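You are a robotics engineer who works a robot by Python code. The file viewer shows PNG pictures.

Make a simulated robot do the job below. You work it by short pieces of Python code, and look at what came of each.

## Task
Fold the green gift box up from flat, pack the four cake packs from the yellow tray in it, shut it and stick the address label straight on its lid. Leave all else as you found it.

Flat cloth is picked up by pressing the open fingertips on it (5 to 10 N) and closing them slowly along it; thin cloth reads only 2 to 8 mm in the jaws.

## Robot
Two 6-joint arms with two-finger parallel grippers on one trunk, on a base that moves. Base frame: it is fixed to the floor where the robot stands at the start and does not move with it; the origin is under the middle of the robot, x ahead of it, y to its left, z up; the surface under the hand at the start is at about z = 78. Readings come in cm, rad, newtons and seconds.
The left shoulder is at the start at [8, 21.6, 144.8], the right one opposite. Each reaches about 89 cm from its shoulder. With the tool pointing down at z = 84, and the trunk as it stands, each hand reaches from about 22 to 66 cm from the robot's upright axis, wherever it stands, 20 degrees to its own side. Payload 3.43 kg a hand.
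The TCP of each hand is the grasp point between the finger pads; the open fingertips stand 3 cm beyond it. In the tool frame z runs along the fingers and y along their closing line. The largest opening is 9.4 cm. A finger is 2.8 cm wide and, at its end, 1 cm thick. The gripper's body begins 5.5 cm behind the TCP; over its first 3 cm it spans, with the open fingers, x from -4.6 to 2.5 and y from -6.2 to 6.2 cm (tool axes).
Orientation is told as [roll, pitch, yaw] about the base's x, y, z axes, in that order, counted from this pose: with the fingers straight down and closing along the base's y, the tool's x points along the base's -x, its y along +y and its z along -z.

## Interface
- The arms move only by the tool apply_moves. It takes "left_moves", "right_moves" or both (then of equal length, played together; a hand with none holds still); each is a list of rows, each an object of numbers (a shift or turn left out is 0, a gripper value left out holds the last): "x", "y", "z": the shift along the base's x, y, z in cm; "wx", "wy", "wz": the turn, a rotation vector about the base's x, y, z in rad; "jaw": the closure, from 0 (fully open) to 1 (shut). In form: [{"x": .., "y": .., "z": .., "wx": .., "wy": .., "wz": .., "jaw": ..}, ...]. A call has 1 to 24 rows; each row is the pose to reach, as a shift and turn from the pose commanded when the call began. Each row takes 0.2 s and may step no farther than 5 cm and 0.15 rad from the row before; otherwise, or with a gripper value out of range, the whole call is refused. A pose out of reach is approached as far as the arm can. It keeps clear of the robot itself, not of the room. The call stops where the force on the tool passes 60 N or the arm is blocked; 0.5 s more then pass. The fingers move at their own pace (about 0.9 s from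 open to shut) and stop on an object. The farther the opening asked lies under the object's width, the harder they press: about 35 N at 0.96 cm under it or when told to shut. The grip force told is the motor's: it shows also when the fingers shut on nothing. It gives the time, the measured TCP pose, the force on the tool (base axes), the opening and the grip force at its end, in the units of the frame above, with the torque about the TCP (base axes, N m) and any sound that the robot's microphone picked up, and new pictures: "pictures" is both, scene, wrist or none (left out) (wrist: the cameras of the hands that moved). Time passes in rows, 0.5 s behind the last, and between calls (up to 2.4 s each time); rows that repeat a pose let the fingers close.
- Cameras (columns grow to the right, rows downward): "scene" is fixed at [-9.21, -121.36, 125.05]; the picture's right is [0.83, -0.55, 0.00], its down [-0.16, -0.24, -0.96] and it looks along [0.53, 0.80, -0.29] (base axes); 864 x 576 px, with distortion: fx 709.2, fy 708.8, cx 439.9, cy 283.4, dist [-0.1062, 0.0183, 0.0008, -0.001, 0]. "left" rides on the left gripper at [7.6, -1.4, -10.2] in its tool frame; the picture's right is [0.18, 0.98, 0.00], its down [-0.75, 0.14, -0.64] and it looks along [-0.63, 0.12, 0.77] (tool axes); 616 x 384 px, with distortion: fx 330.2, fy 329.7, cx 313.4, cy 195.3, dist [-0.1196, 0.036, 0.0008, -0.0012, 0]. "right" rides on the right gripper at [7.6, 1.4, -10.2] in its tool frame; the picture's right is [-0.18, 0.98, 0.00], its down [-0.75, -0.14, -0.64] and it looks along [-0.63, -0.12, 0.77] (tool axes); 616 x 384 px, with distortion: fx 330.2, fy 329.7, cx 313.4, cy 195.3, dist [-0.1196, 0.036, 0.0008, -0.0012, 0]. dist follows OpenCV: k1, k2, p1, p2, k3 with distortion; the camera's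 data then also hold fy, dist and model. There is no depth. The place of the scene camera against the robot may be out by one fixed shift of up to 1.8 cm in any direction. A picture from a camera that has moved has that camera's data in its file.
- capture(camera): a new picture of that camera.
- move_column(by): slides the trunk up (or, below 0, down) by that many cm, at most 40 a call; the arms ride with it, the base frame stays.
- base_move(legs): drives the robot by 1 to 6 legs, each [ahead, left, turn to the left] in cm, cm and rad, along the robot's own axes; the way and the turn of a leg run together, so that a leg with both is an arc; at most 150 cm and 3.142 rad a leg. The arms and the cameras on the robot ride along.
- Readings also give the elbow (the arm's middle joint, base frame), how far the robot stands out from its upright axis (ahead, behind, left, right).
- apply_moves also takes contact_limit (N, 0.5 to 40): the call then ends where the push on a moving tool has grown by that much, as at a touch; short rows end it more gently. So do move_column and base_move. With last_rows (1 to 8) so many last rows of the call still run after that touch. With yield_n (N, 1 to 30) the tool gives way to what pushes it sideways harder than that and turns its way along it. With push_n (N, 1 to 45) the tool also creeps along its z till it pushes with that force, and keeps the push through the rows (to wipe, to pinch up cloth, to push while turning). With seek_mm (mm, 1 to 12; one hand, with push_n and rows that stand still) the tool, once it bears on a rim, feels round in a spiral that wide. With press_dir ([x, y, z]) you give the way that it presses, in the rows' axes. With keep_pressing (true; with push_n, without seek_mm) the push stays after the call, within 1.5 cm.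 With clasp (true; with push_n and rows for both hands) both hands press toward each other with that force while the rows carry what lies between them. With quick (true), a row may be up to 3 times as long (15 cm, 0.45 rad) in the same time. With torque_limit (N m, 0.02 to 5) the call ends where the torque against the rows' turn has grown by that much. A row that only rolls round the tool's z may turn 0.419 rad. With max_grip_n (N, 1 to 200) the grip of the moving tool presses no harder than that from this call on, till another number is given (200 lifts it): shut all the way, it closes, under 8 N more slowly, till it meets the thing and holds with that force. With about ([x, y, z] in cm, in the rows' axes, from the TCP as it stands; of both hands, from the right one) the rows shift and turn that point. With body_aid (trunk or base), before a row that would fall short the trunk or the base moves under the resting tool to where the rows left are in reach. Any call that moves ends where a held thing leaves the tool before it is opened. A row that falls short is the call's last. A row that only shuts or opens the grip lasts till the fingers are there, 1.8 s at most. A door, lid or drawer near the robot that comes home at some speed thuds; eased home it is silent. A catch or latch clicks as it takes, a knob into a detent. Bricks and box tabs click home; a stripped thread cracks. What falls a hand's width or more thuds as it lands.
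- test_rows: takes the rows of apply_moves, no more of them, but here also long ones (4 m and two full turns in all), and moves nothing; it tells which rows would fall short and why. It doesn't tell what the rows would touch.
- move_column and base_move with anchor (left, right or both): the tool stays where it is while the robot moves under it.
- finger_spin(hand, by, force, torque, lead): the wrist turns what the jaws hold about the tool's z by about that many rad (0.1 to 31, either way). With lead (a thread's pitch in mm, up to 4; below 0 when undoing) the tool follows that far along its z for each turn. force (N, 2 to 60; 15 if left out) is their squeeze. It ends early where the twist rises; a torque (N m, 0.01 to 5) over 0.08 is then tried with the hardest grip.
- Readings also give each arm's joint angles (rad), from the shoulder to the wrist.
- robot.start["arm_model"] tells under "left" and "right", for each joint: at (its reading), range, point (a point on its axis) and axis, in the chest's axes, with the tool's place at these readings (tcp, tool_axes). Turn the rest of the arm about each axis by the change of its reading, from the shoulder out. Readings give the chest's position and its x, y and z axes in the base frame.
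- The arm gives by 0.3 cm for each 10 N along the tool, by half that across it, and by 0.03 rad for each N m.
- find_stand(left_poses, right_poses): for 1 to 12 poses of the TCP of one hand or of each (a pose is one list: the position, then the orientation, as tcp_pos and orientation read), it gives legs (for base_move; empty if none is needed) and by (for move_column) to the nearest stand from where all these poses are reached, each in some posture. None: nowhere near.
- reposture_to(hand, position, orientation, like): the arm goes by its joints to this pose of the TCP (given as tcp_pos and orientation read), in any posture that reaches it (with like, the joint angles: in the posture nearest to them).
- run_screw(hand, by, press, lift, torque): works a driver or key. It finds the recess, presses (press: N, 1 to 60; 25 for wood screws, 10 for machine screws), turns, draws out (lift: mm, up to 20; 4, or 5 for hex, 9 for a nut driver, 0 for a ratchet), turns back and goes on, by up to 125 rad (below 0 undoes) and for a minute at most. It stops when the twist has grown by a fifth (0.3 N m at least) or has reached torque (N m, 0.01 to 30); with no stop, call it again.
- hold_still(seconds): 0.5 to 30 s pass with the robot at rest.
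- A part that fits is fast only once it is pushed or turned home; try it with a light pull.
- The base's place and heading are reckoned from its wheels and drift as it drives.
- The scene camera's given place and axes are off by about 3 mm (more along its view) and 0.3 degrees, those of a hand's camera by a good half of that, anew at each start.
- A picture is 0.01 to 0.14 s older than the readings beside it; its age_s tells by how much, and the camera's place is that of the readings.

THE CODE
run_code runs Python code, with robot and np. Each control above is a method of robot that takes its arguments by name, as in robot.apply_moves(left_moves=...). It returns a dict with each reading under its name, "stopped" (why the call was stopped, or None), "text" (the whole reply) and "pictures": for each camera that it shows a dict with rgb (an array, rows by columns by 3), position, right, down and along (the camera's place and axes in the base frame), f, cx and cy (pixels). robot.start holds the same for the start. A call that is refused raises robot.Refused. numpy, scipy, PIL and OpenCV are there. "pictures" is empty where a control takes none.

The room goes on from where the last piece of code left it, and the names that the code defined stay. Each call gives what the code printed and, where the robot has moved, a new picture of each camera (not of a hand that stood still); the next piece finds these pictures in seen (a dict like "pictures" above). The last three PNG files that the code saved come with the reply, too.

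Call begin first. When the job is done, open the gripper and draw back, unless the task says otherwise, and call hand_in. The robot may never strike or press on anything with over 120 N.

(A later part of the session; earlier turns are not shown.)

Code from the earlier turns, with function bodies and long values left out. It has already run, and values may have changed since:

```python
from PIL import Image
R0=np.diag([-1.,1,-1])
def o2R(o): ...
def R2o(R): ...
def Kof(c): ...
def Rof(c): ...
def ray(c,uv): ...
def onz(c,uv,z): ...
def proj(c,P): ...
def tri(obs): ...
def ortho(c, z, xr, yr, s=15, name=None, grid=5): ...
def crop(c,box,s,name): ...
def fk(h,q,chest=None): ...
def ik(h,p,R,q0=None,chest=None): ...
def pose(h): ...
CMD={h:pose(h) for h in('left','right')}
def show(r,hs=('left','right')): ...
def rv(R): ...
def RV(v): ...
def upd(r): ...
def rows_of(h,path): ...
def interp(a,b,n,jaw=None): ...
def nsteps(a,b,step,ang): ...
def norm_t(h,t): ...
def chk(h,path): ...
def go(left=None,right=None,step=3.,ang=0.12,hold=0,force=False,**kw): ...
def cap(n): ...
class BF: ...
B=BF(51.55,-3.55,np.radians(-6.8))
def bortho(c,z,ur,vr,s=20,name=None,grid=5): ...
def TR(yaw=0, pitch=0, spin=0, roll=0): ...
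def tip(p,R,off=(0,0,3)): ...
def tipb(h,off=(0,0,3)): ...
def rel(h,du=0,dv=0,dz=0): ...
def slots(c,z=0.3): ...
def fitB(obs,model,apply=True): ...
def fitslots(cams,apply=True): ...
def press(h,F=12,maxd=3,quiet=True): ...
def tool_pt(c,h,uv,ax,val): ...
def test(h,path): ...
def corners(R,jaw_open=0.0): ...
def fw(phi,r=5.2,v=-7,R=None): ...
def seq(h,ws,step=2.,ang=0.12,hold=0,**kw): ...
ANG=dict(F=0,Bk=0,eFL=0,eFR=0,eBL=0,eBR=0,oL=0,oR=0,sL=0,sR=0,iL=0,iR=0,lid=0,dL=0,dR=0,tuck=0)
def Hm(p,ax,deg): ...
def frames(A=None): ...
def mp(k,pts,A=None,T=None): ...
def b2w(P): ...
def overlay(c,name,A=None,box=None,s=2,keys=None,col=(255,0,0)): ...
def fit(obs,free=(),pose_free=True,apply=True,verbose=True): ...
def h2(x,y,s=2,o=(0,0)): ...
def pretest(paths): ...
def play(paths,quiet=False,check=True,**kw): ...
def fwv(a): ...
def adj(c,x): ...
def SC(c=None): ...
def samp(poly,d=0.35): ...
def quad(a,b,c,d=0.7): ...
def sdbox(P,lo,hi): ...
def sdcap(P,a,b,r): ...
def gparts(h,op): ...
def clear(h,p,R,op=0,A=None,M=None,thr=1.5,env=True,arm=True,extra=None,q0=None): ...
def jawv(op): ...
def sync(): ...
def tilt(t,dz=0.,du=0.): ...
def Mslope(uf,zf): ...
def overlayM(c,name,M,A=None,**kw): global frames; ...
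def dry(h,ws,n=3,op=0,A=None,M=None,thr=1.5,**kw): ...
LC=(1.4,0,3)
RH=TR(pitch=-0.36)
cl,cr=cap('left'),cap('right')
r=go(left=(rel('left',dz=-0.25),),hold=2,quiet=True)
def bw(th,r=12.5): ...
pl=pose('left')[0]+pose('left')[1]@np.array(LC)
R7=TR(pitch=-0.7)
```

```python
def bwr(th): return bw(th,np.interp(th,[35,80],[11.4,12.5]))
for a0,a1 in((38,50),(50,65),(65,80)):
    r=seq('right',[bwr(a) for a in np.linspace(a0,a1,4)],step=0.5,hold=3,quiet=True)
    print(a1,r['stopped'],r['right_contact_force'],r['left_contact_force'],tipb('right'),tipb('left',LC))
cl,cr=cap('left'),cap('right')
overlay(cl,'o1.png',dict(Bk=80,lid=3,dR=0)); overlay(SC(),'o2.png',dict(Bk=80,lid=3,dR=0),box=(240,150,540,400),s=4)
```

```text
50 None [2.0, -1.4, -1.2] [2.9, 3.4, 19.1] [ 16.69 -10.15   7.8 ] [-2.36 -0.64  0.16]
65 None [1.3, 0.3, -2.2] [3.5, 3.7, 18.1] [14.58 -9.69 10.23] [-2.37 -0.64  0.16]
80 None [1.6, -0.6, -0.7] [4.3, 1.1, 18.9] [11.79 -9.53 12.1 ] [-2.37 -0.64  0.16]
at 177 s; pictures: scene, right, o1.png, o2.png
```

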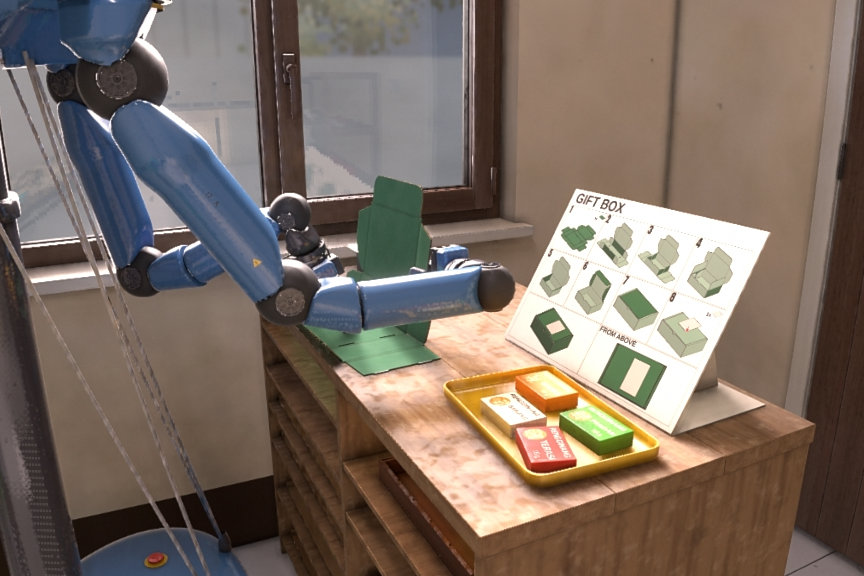

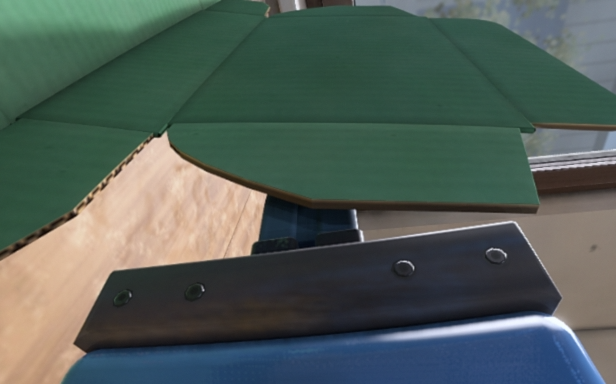

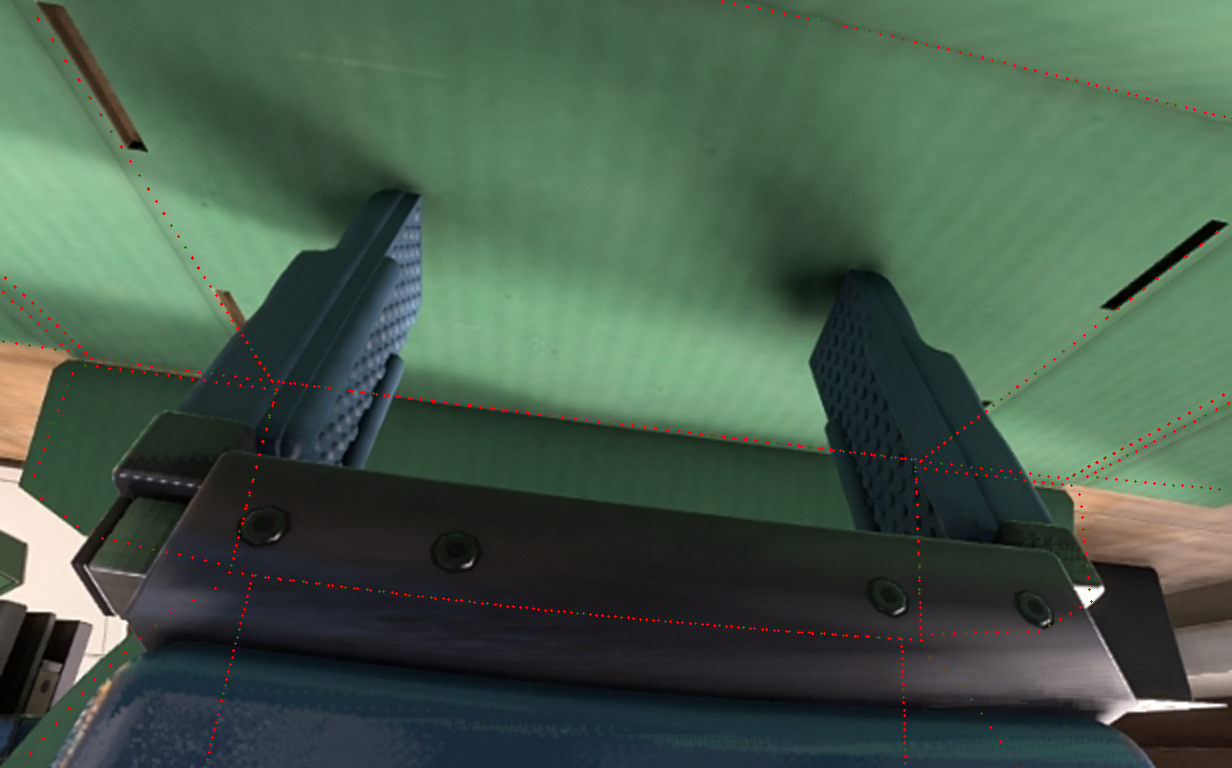

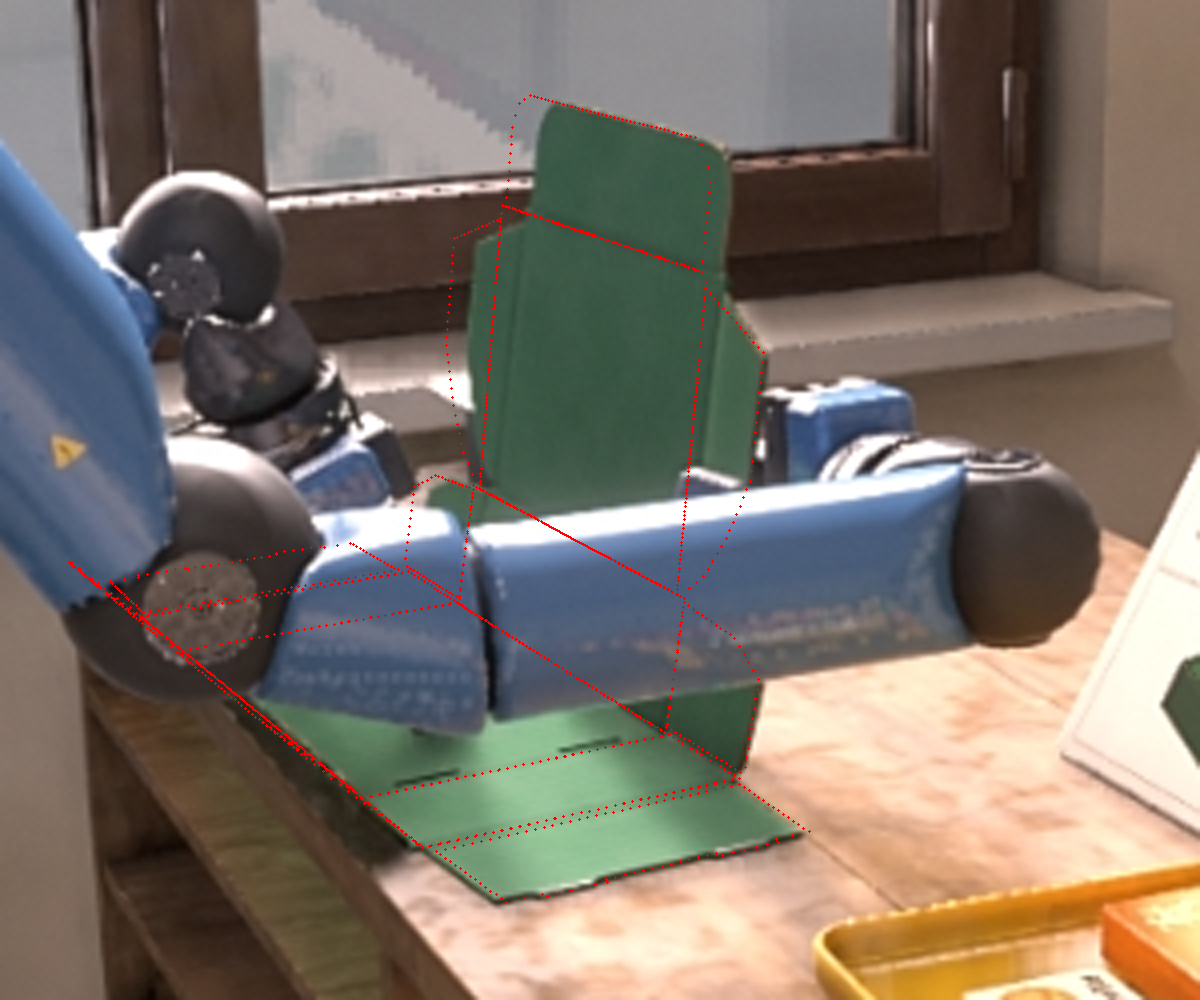

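```python
p,R=CMD['left']; pl=p+R@np.array(LC)
ws=[(tip(pl+[0,0,0.15],RV(B.R@[0,-a,0])@R,LC),RV(B.R@[0,-a,0])@R) for a in(0.1,0.2,0.3,0.38)]
r=seq('left',ws,ang=0.04,hold=2); print(tipb('left',LC))
for a0,a1 in((80,100),(100,115),(115,128)):
    r=seq('right',[bwr(a) for a in np.linspace(a0,a1,4)[1:]],step=0.5,hold=3,quiet=True)
    print(a1,r['stopped'],r['right_contact_force'],r['left_contact_force'],tipb('right'),tipb('left',LC))
overlay(SC(),'o2.png',dict(Bk=126,lid=1,dR=0),box=(240,150,540,400),s=4)
```

```text
t 179.7 stopped: None
  left [43.43 -3.31 81.42] o [0.003, -0.747, -0.077] F [ 0.4  1.7 14.2] M [-0.37 -0.15  0.14] op 9.39 g 0.1 q [-0.84 -0.07  0.    2.01 -0.5  -1.38  0.71]
  >> left joints allow a turn about the tool's z of: [3.665, -2.269]
[-2.43 -0.59  0.17]
100 None [2.3, -1.1, -0.3] [1.8, 2.3, 13.8] [ 7.19 -9.56 12.83] [-2.43 -0.6   0.16]
115 None [1.6, 0.8, 1.1] [0.9, 2.0, 14.0] [ 4.   -9.73 12.29] [-2.43 -0.6   0.16]
128 None [1.6, 0.5, 0.6] [0.5, 1.5, 14.4] [ 1.31 -9.77 11.31] [-2.43 -0.6   0.16]
at 187 s; pictures: scene, right, left, o2.png
```

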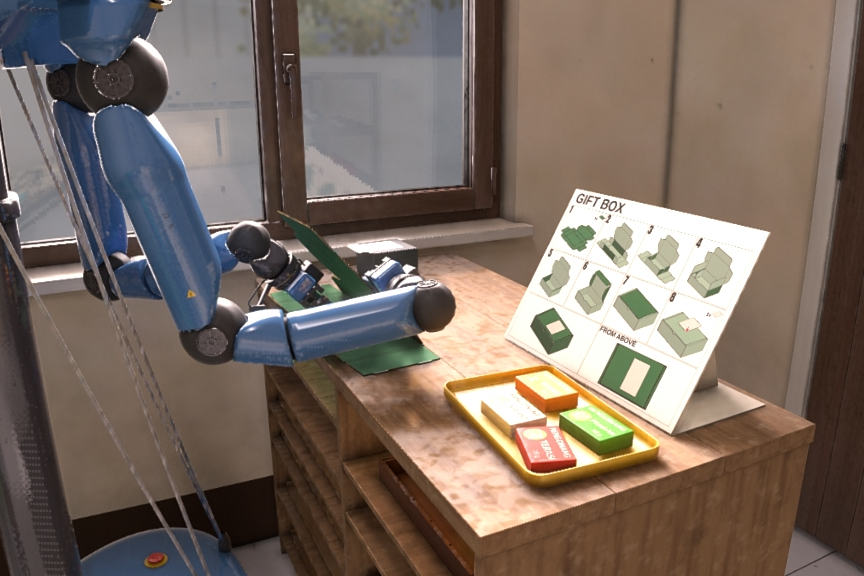

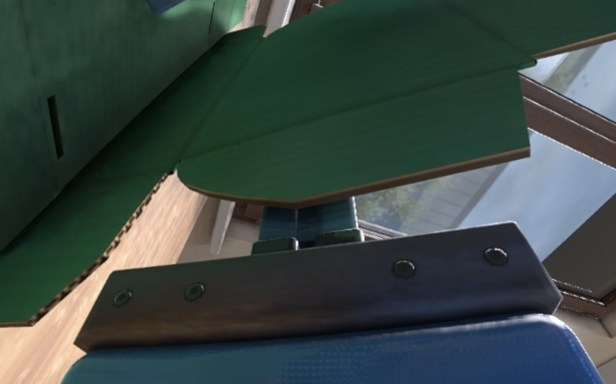

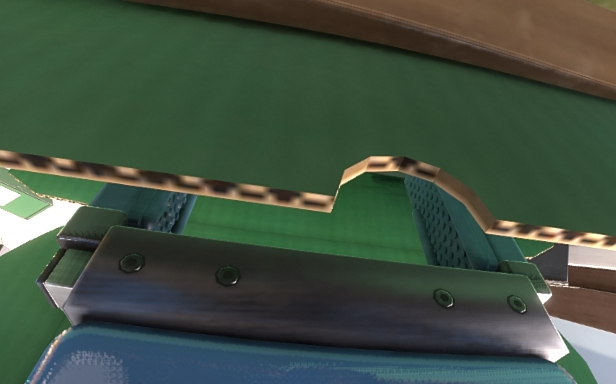

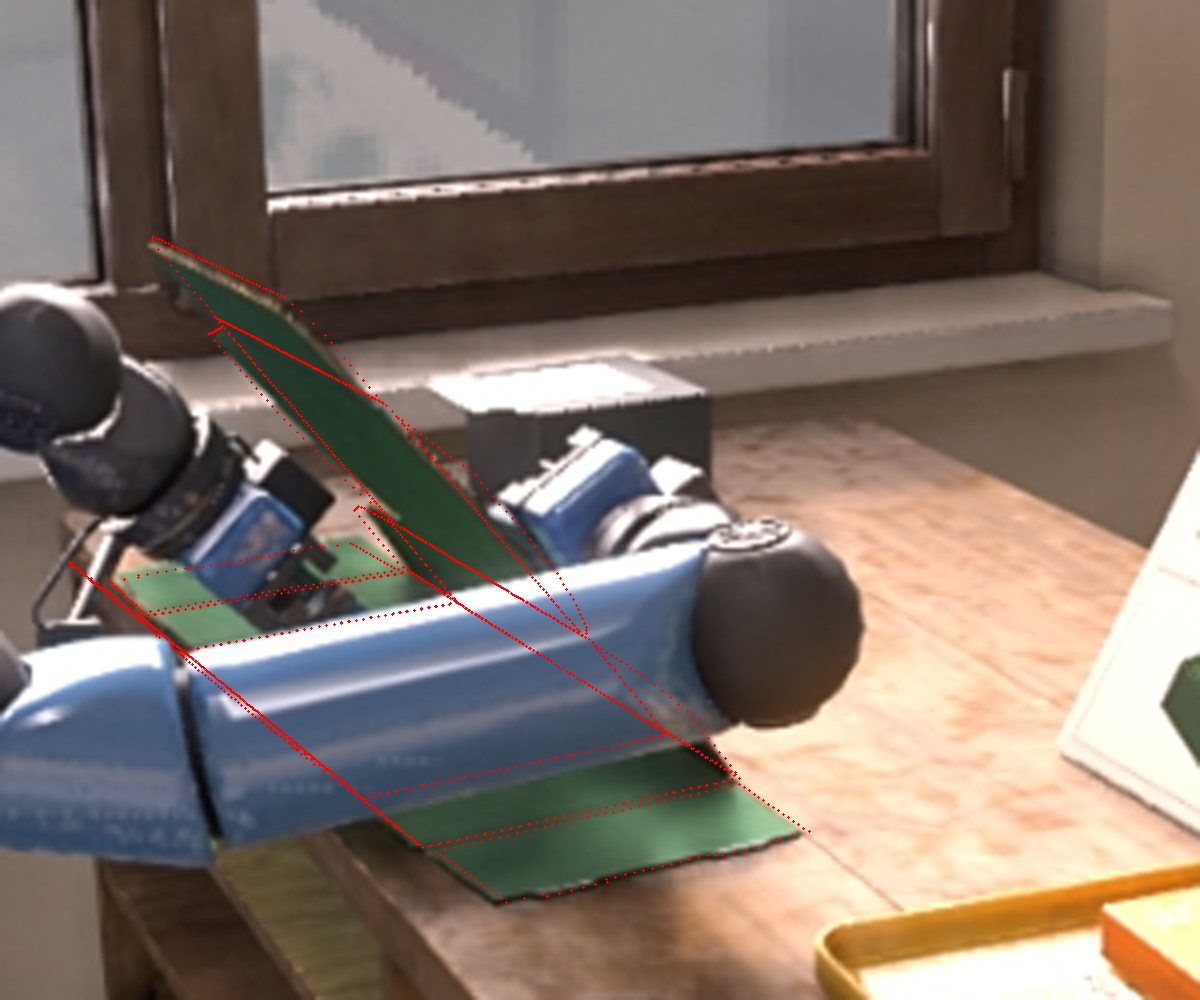

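```python
r=seq('right',[bwr(a) for a in np.linspace(128,72,9)[1:]],step=0.8,hold=6,quiet=True)
print(r['right_contact_force'])
cr=cap('right'); cs=SC()
overlay(cr,'o1.png',dict(Bk=85,lid=1,dR=10));overlay(cs,'o2.png',dict(Bk=85,lid=1,dR=10),box=(240,150,540,400),s=4)
```

```text
[0.0, 0.3, 0.5]
at 193 s; pictures: scene, right, o1.png, o2.png
```

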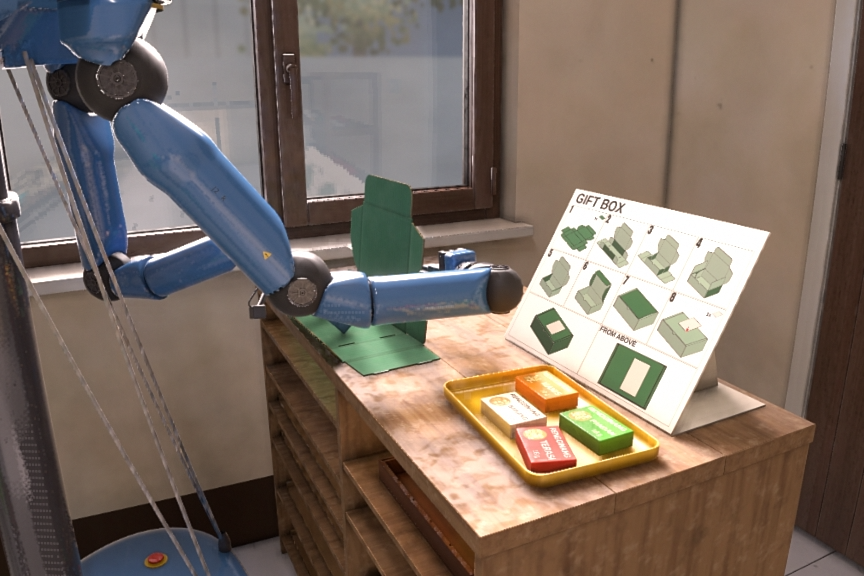

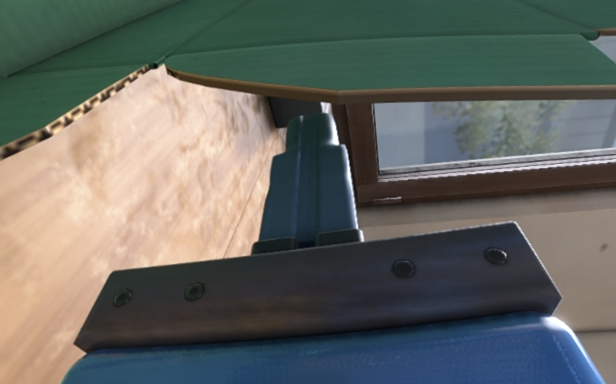

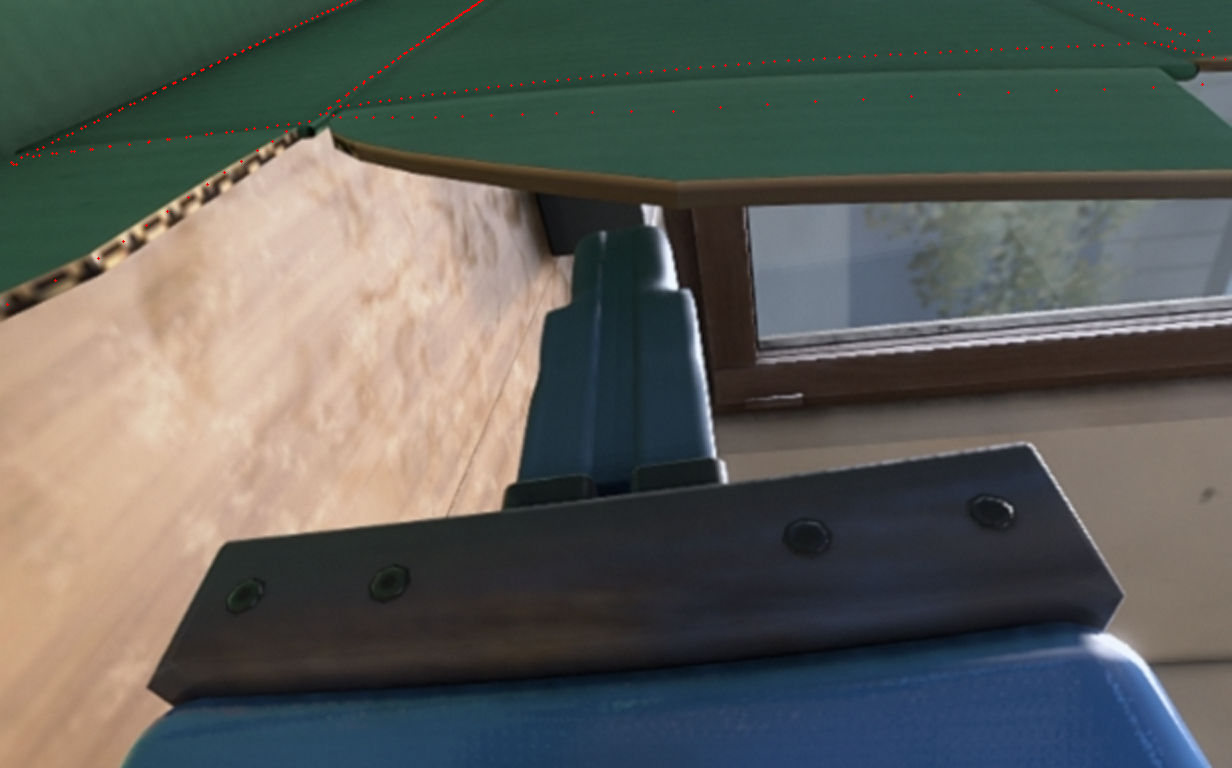

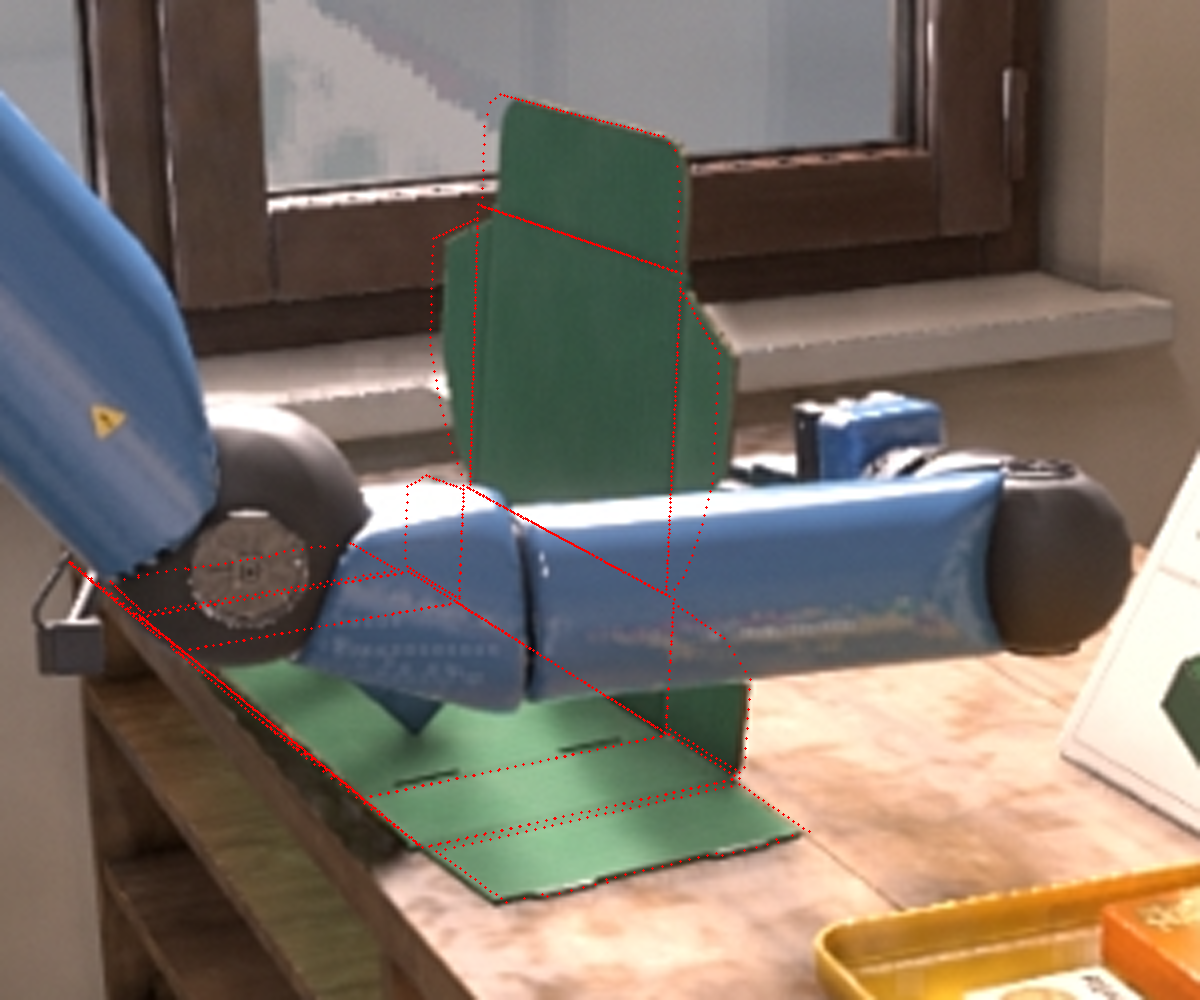

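```python
cl=cap('left')
fit([(cl,'F',(-14.15,-1),(334,203)),(cl,'F',(-14.15,1),(493,225))],['F'],pose_free=False)
ANG.update(Bk=84,lid=0,dR=0)
print(clear('left',*pose('left'),9.4,dict(Bk=131,lid=6),thr=2.5))
r=seq('right',[bwr(a) for a in np.linspace(72,136.5,11)[1:]],step=0.6,hold=3,quiet=True)
print(r['right_contact_force'],r['left_contact_force'])
crop(cap('scene'),(240,150,540,400),4,'o3.png')
r=seq('right',[bwr(a) for a in np.linspace(136,75,9)[1:]],step=0.8,hold=6,quiet=True)
cr=cap('right'); cs=SC()
overlay(cr,'o1.png',dict(Bk=90));overlay(cs,'o2.png',dict(Bk=90),box=(240,150,540,400),s=4)
```

```text
dpose [0. 0.] 0.0 {'F': 52.2} res [ 5.4 30.8] B0 [-4.85  0.1 ] 4.3
{'bot': (0.14, 'tip-'), 'F': (2.06, 'body'), 'lid': (0.38, 'bump'), 'tuck': (0.35, 'bump'), 'table': (0.24, 'tip+')}
[1.1, -0.2, 0.4] [0.1, 0.9, 14.3]
at 207 s; pictures: scene, right, o3.png, o1.png, o2.png
```

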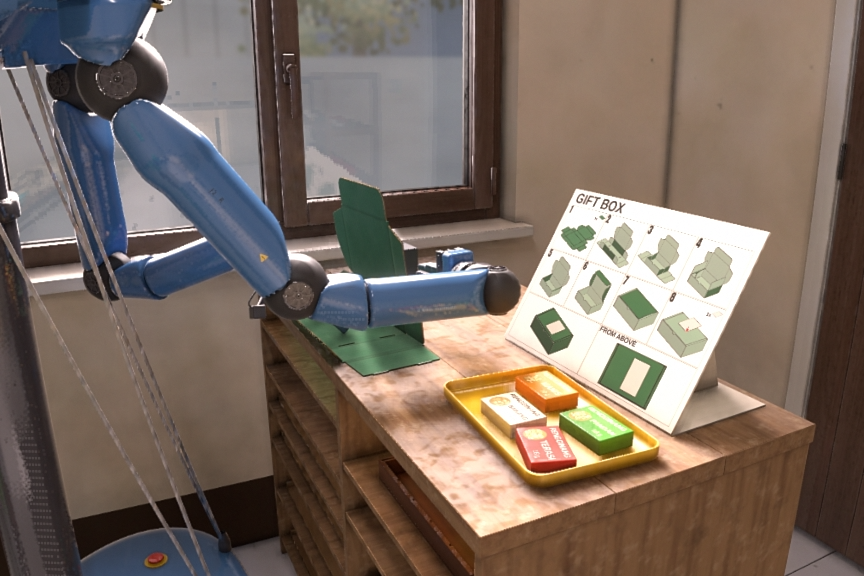

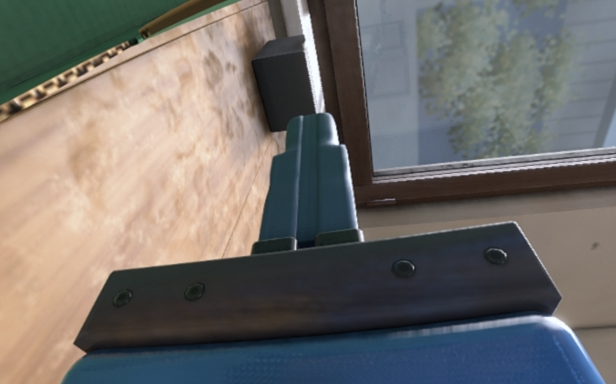

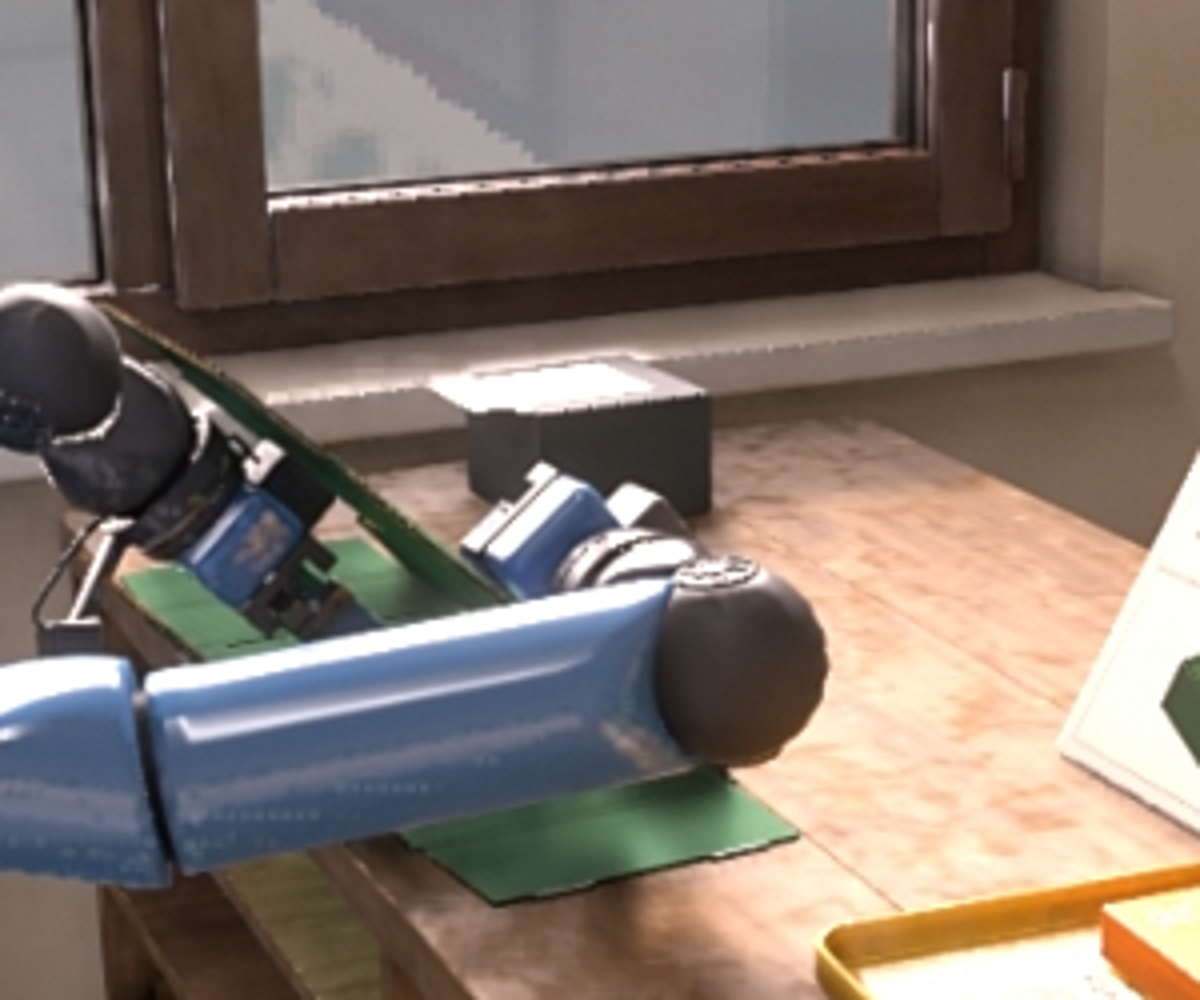

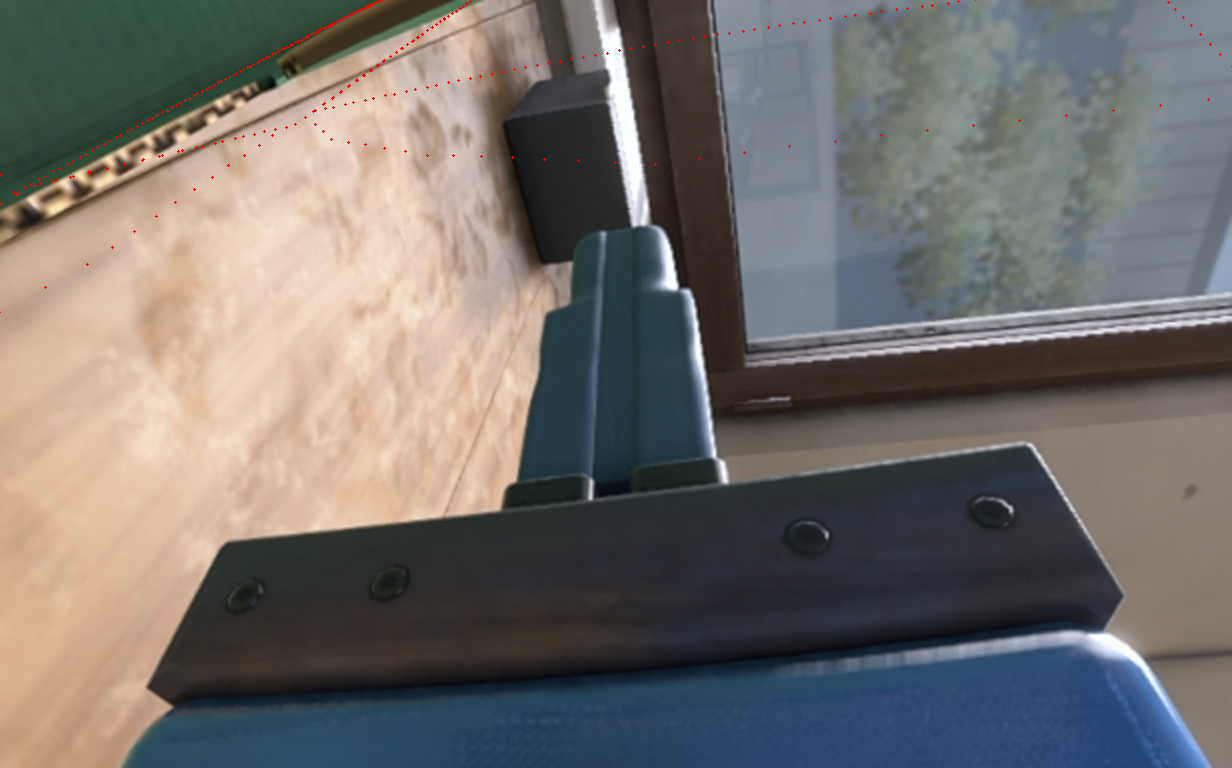

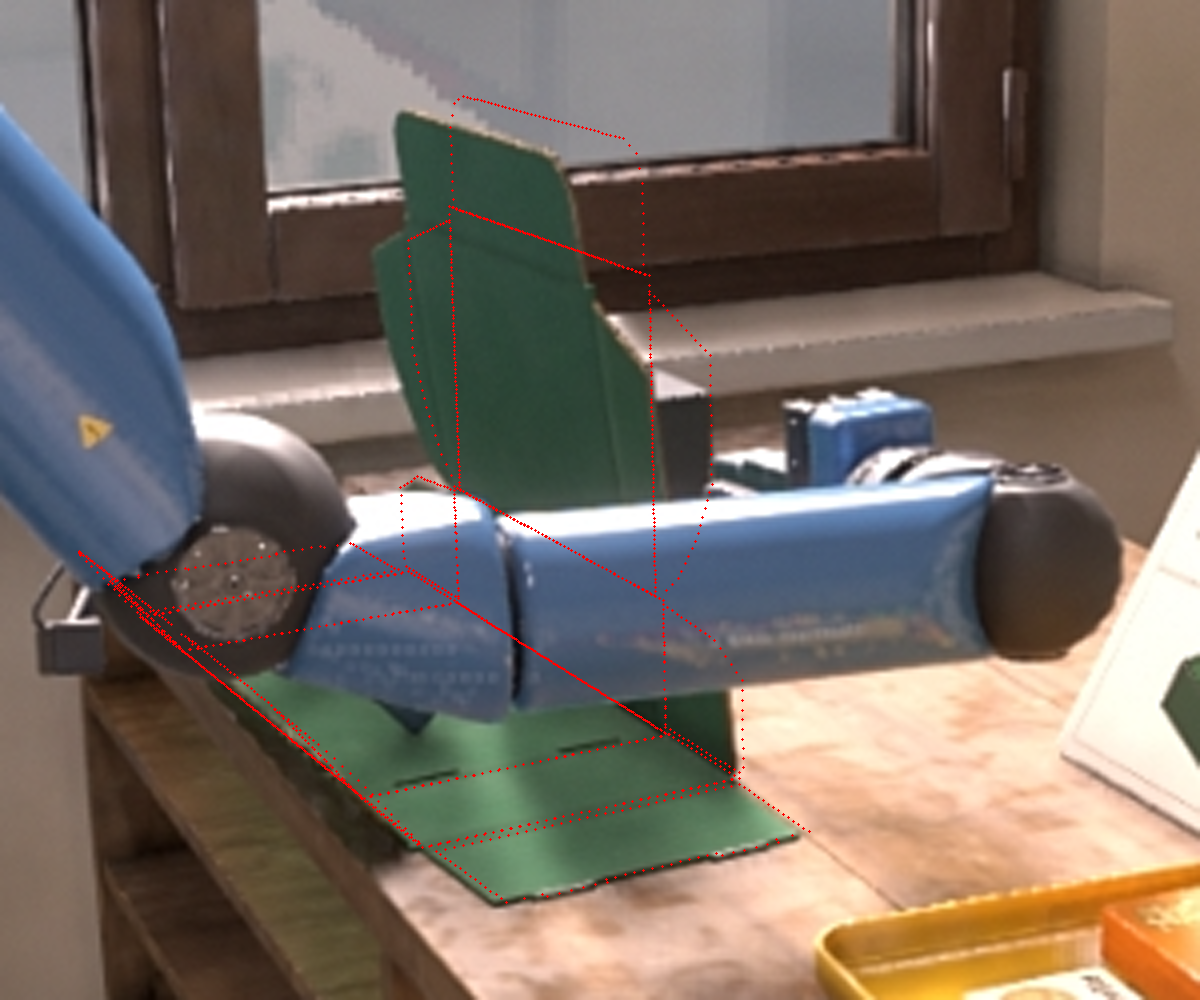

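```python
def sp(x,y,o=(240,150),s=4): return h2(x,y,s,o)
ANG.update(Bk=98)
fit([(cs,'lid',(29.2,-10.85),sp(590,287)),(cs,'dL',(26.6,16.35),sp(373,253)),(cs,'dR',(26.6,-16.35),sp(650,372)),(cr,'Bk',(14.15,-11.6),h2(272,80))],['Bk','lid'],pose_free=False)
RS=B.R@RV([np.radians(84),0,0])@R0
def bwi(th,v=-9.6,r=13):
    a=np.radians(th); n=np.array([-np.sin(a),0,np.cos(a)]); e=np.array([np.cos(a),0,np.sin(a)])
    return (tip(B.w(*(np.array([7.65,v,0.1])+r*e+1.8*n)),RS),RS)
p,R=CMD['right']
ws=[(p+B.R@[-2,-8.5,0.5],R),(tip(B.w(1.5,-18.2,13),RS),RS),(tip(B.w(1.5,-9.6,13),RS),RS)]
dry('right',ws,4,thr=1.2)
print(clear('right',*bwi(77),0,dict(Bk=77)))
```

```text
dpose [0. 0.] 0.0 {'Bk': 97.1, 'lid': 1.3} res [0.3 3.1 2.1 0.1] B0 [-4.85  0.1 ] 4.3
    [  6.15 -18.15  12.52] {'IK': 0.4}
    [  3.82 -18.17  12.76] {'IK': 0.9}
    [  1.5 -18.2  13. ] {'IK': 1.5}
    [  1.5  -16.05  13.  ] {'IK': 0.6}
q end [ 0.35  0.17  0.    1.64  1.54 -1.9   0.21]
{'lid': (0.1, 'tip-'), 'dR': (0.03, 'fin-')}
at 207 s; pictures: none, as the robot has not moved
```

```python
RS2=B.R@RV([0,0,-0.2])@RV([np.radians(82),0,0])@R0
ws=[(p+B.R@[-1,-8.3,0.5],R),(tip(B.w(7,-18,13),RS2),RS2),(tip(B.w(2,-18,13),RS2),RS2),(tip(B.w(2,-9.6,13),RS),RS)]
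dry('right',ws,4,thr=1.2)
seq('right',ws,step=1.5,quiet=True)
r=seq('right',[bwi(a) for a in (100,92,84,78)],step=0.5,hold=3,quiet=True);print(r['right_contact_force'])
r=seq('right',[bwi(a) for a in (85,95,105)],step=0.6,hold=6,quiet=True)
cr=cap('right'); cs=SC()
overlay(cr,'o1.png',dict(Bk=92,lid=0));overlay(cs,'o2.png',dict(Bk=92,lid=0),box=(240,150,540,400),s=4)
```

```text
q end [ 0.35  0.18  0.    1.62  1.54 -1.89  0.21]
[-0.2, -0.1, -0.3]
at 218 s; pictures: scene, right, o1.png, o2.png
```

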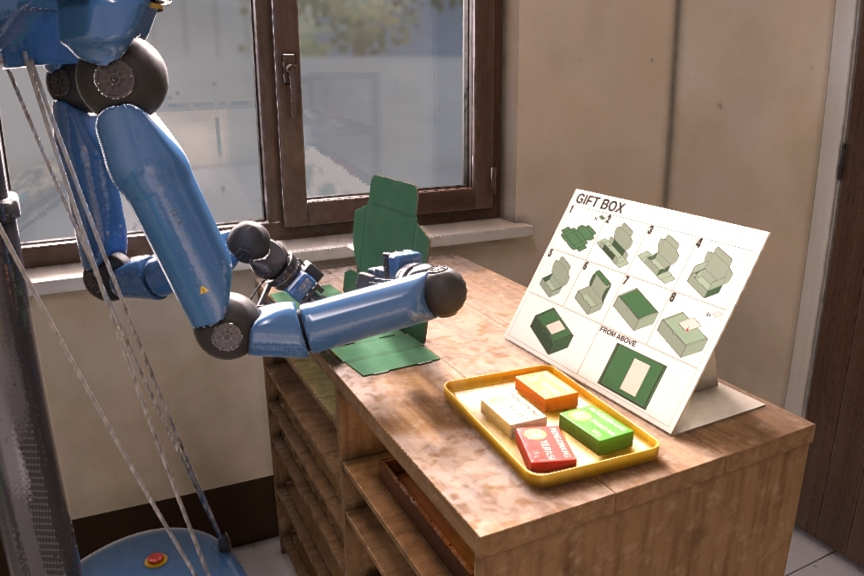

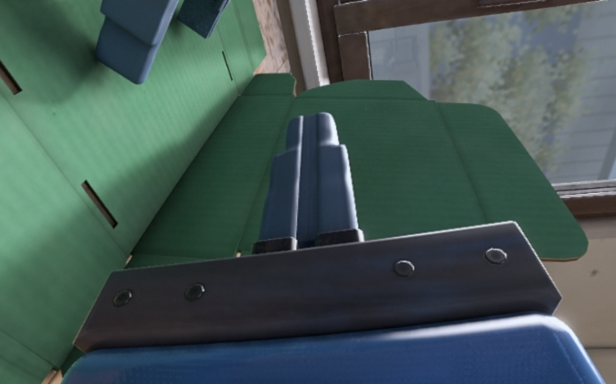

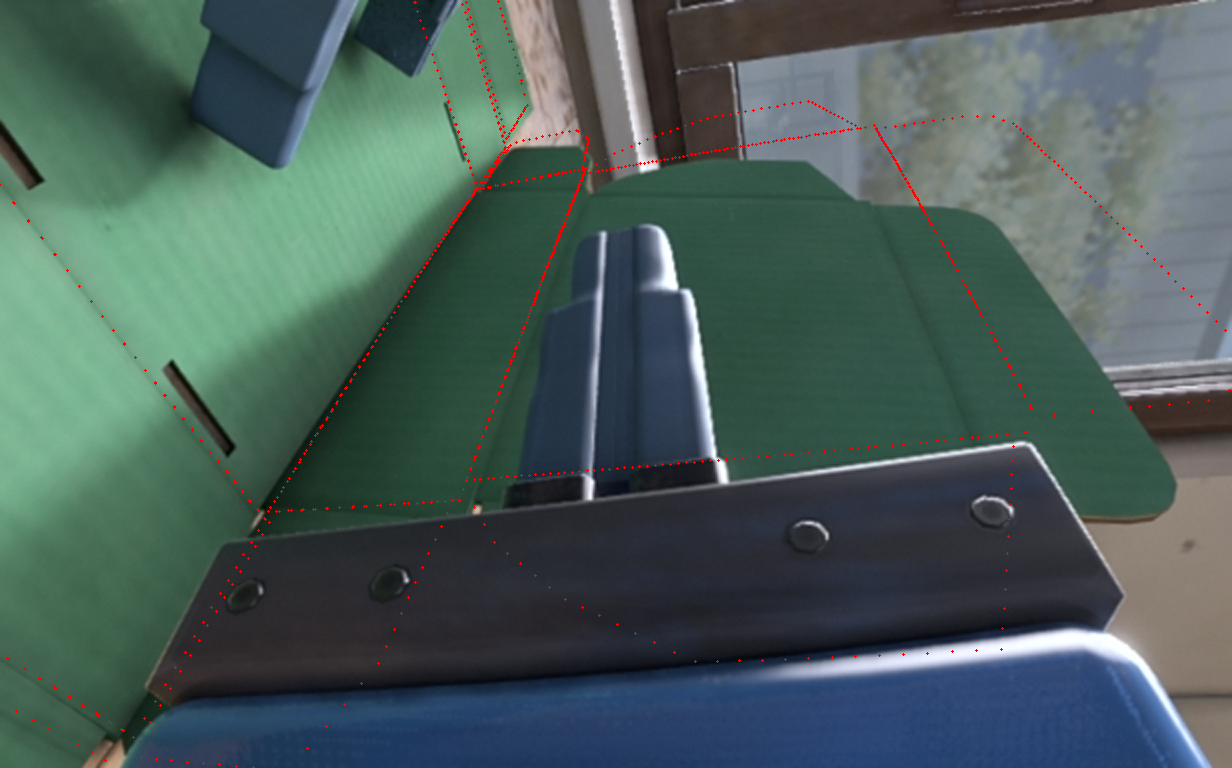

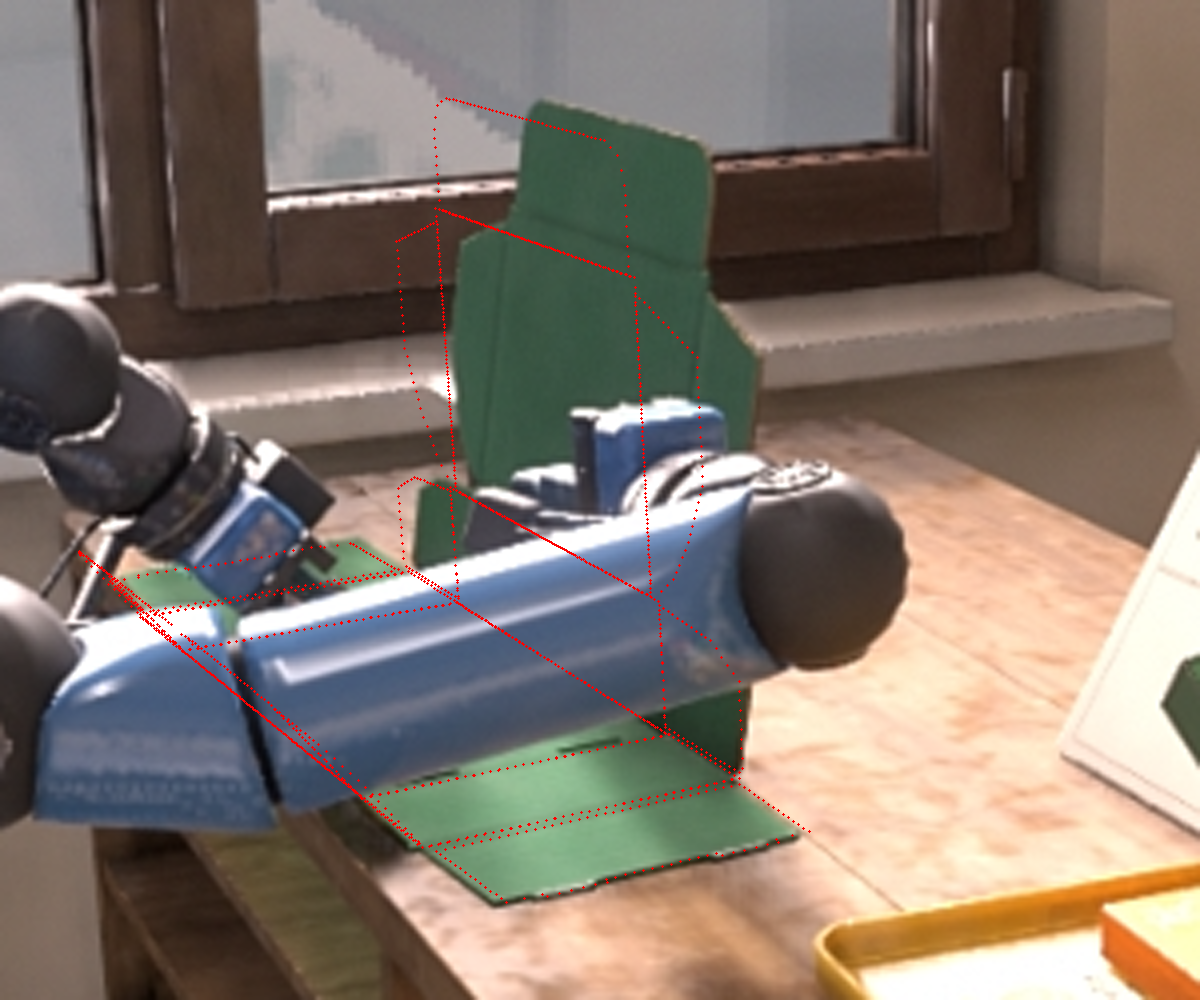

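```python
ANG.update(Bk=81,lid=0)
ws=[(tip(B.w(2,-18,13),RS2),RS2),(tip(B.w(8,-18.2,13),RS2),RS2),(tip(B.w(13.2,-18,12),RS),RS),bwr(72)]
dry('right',ws,4,thr=1.2)
seq('right',ws,step=1.5,quiet=True)
r=seq('right',[bwr(a) for a in (78,85,93)],step=0.4,hold=3,quiet=True);print(r['right_contact_force'])
r=seq('right',[bwr(a) for a in (85,78)],step=0.6,hold=6,quiet=True)
cr=cap('right'); cs=SC()
overlay(cr,'o1.png',dict(Bk=91,lid=0));overlay(cs,'o2.png',dict(Bk=91,lid=0),box=(240,150,540,400),s=4)
```

```text
q end [ 0.29  0.52  0.    1.04  1.48 -1.81 -0.03]
[0.0, 0.1, 0.6]
at 229 s; pictures: scene, right, o1.png, o2.png
```

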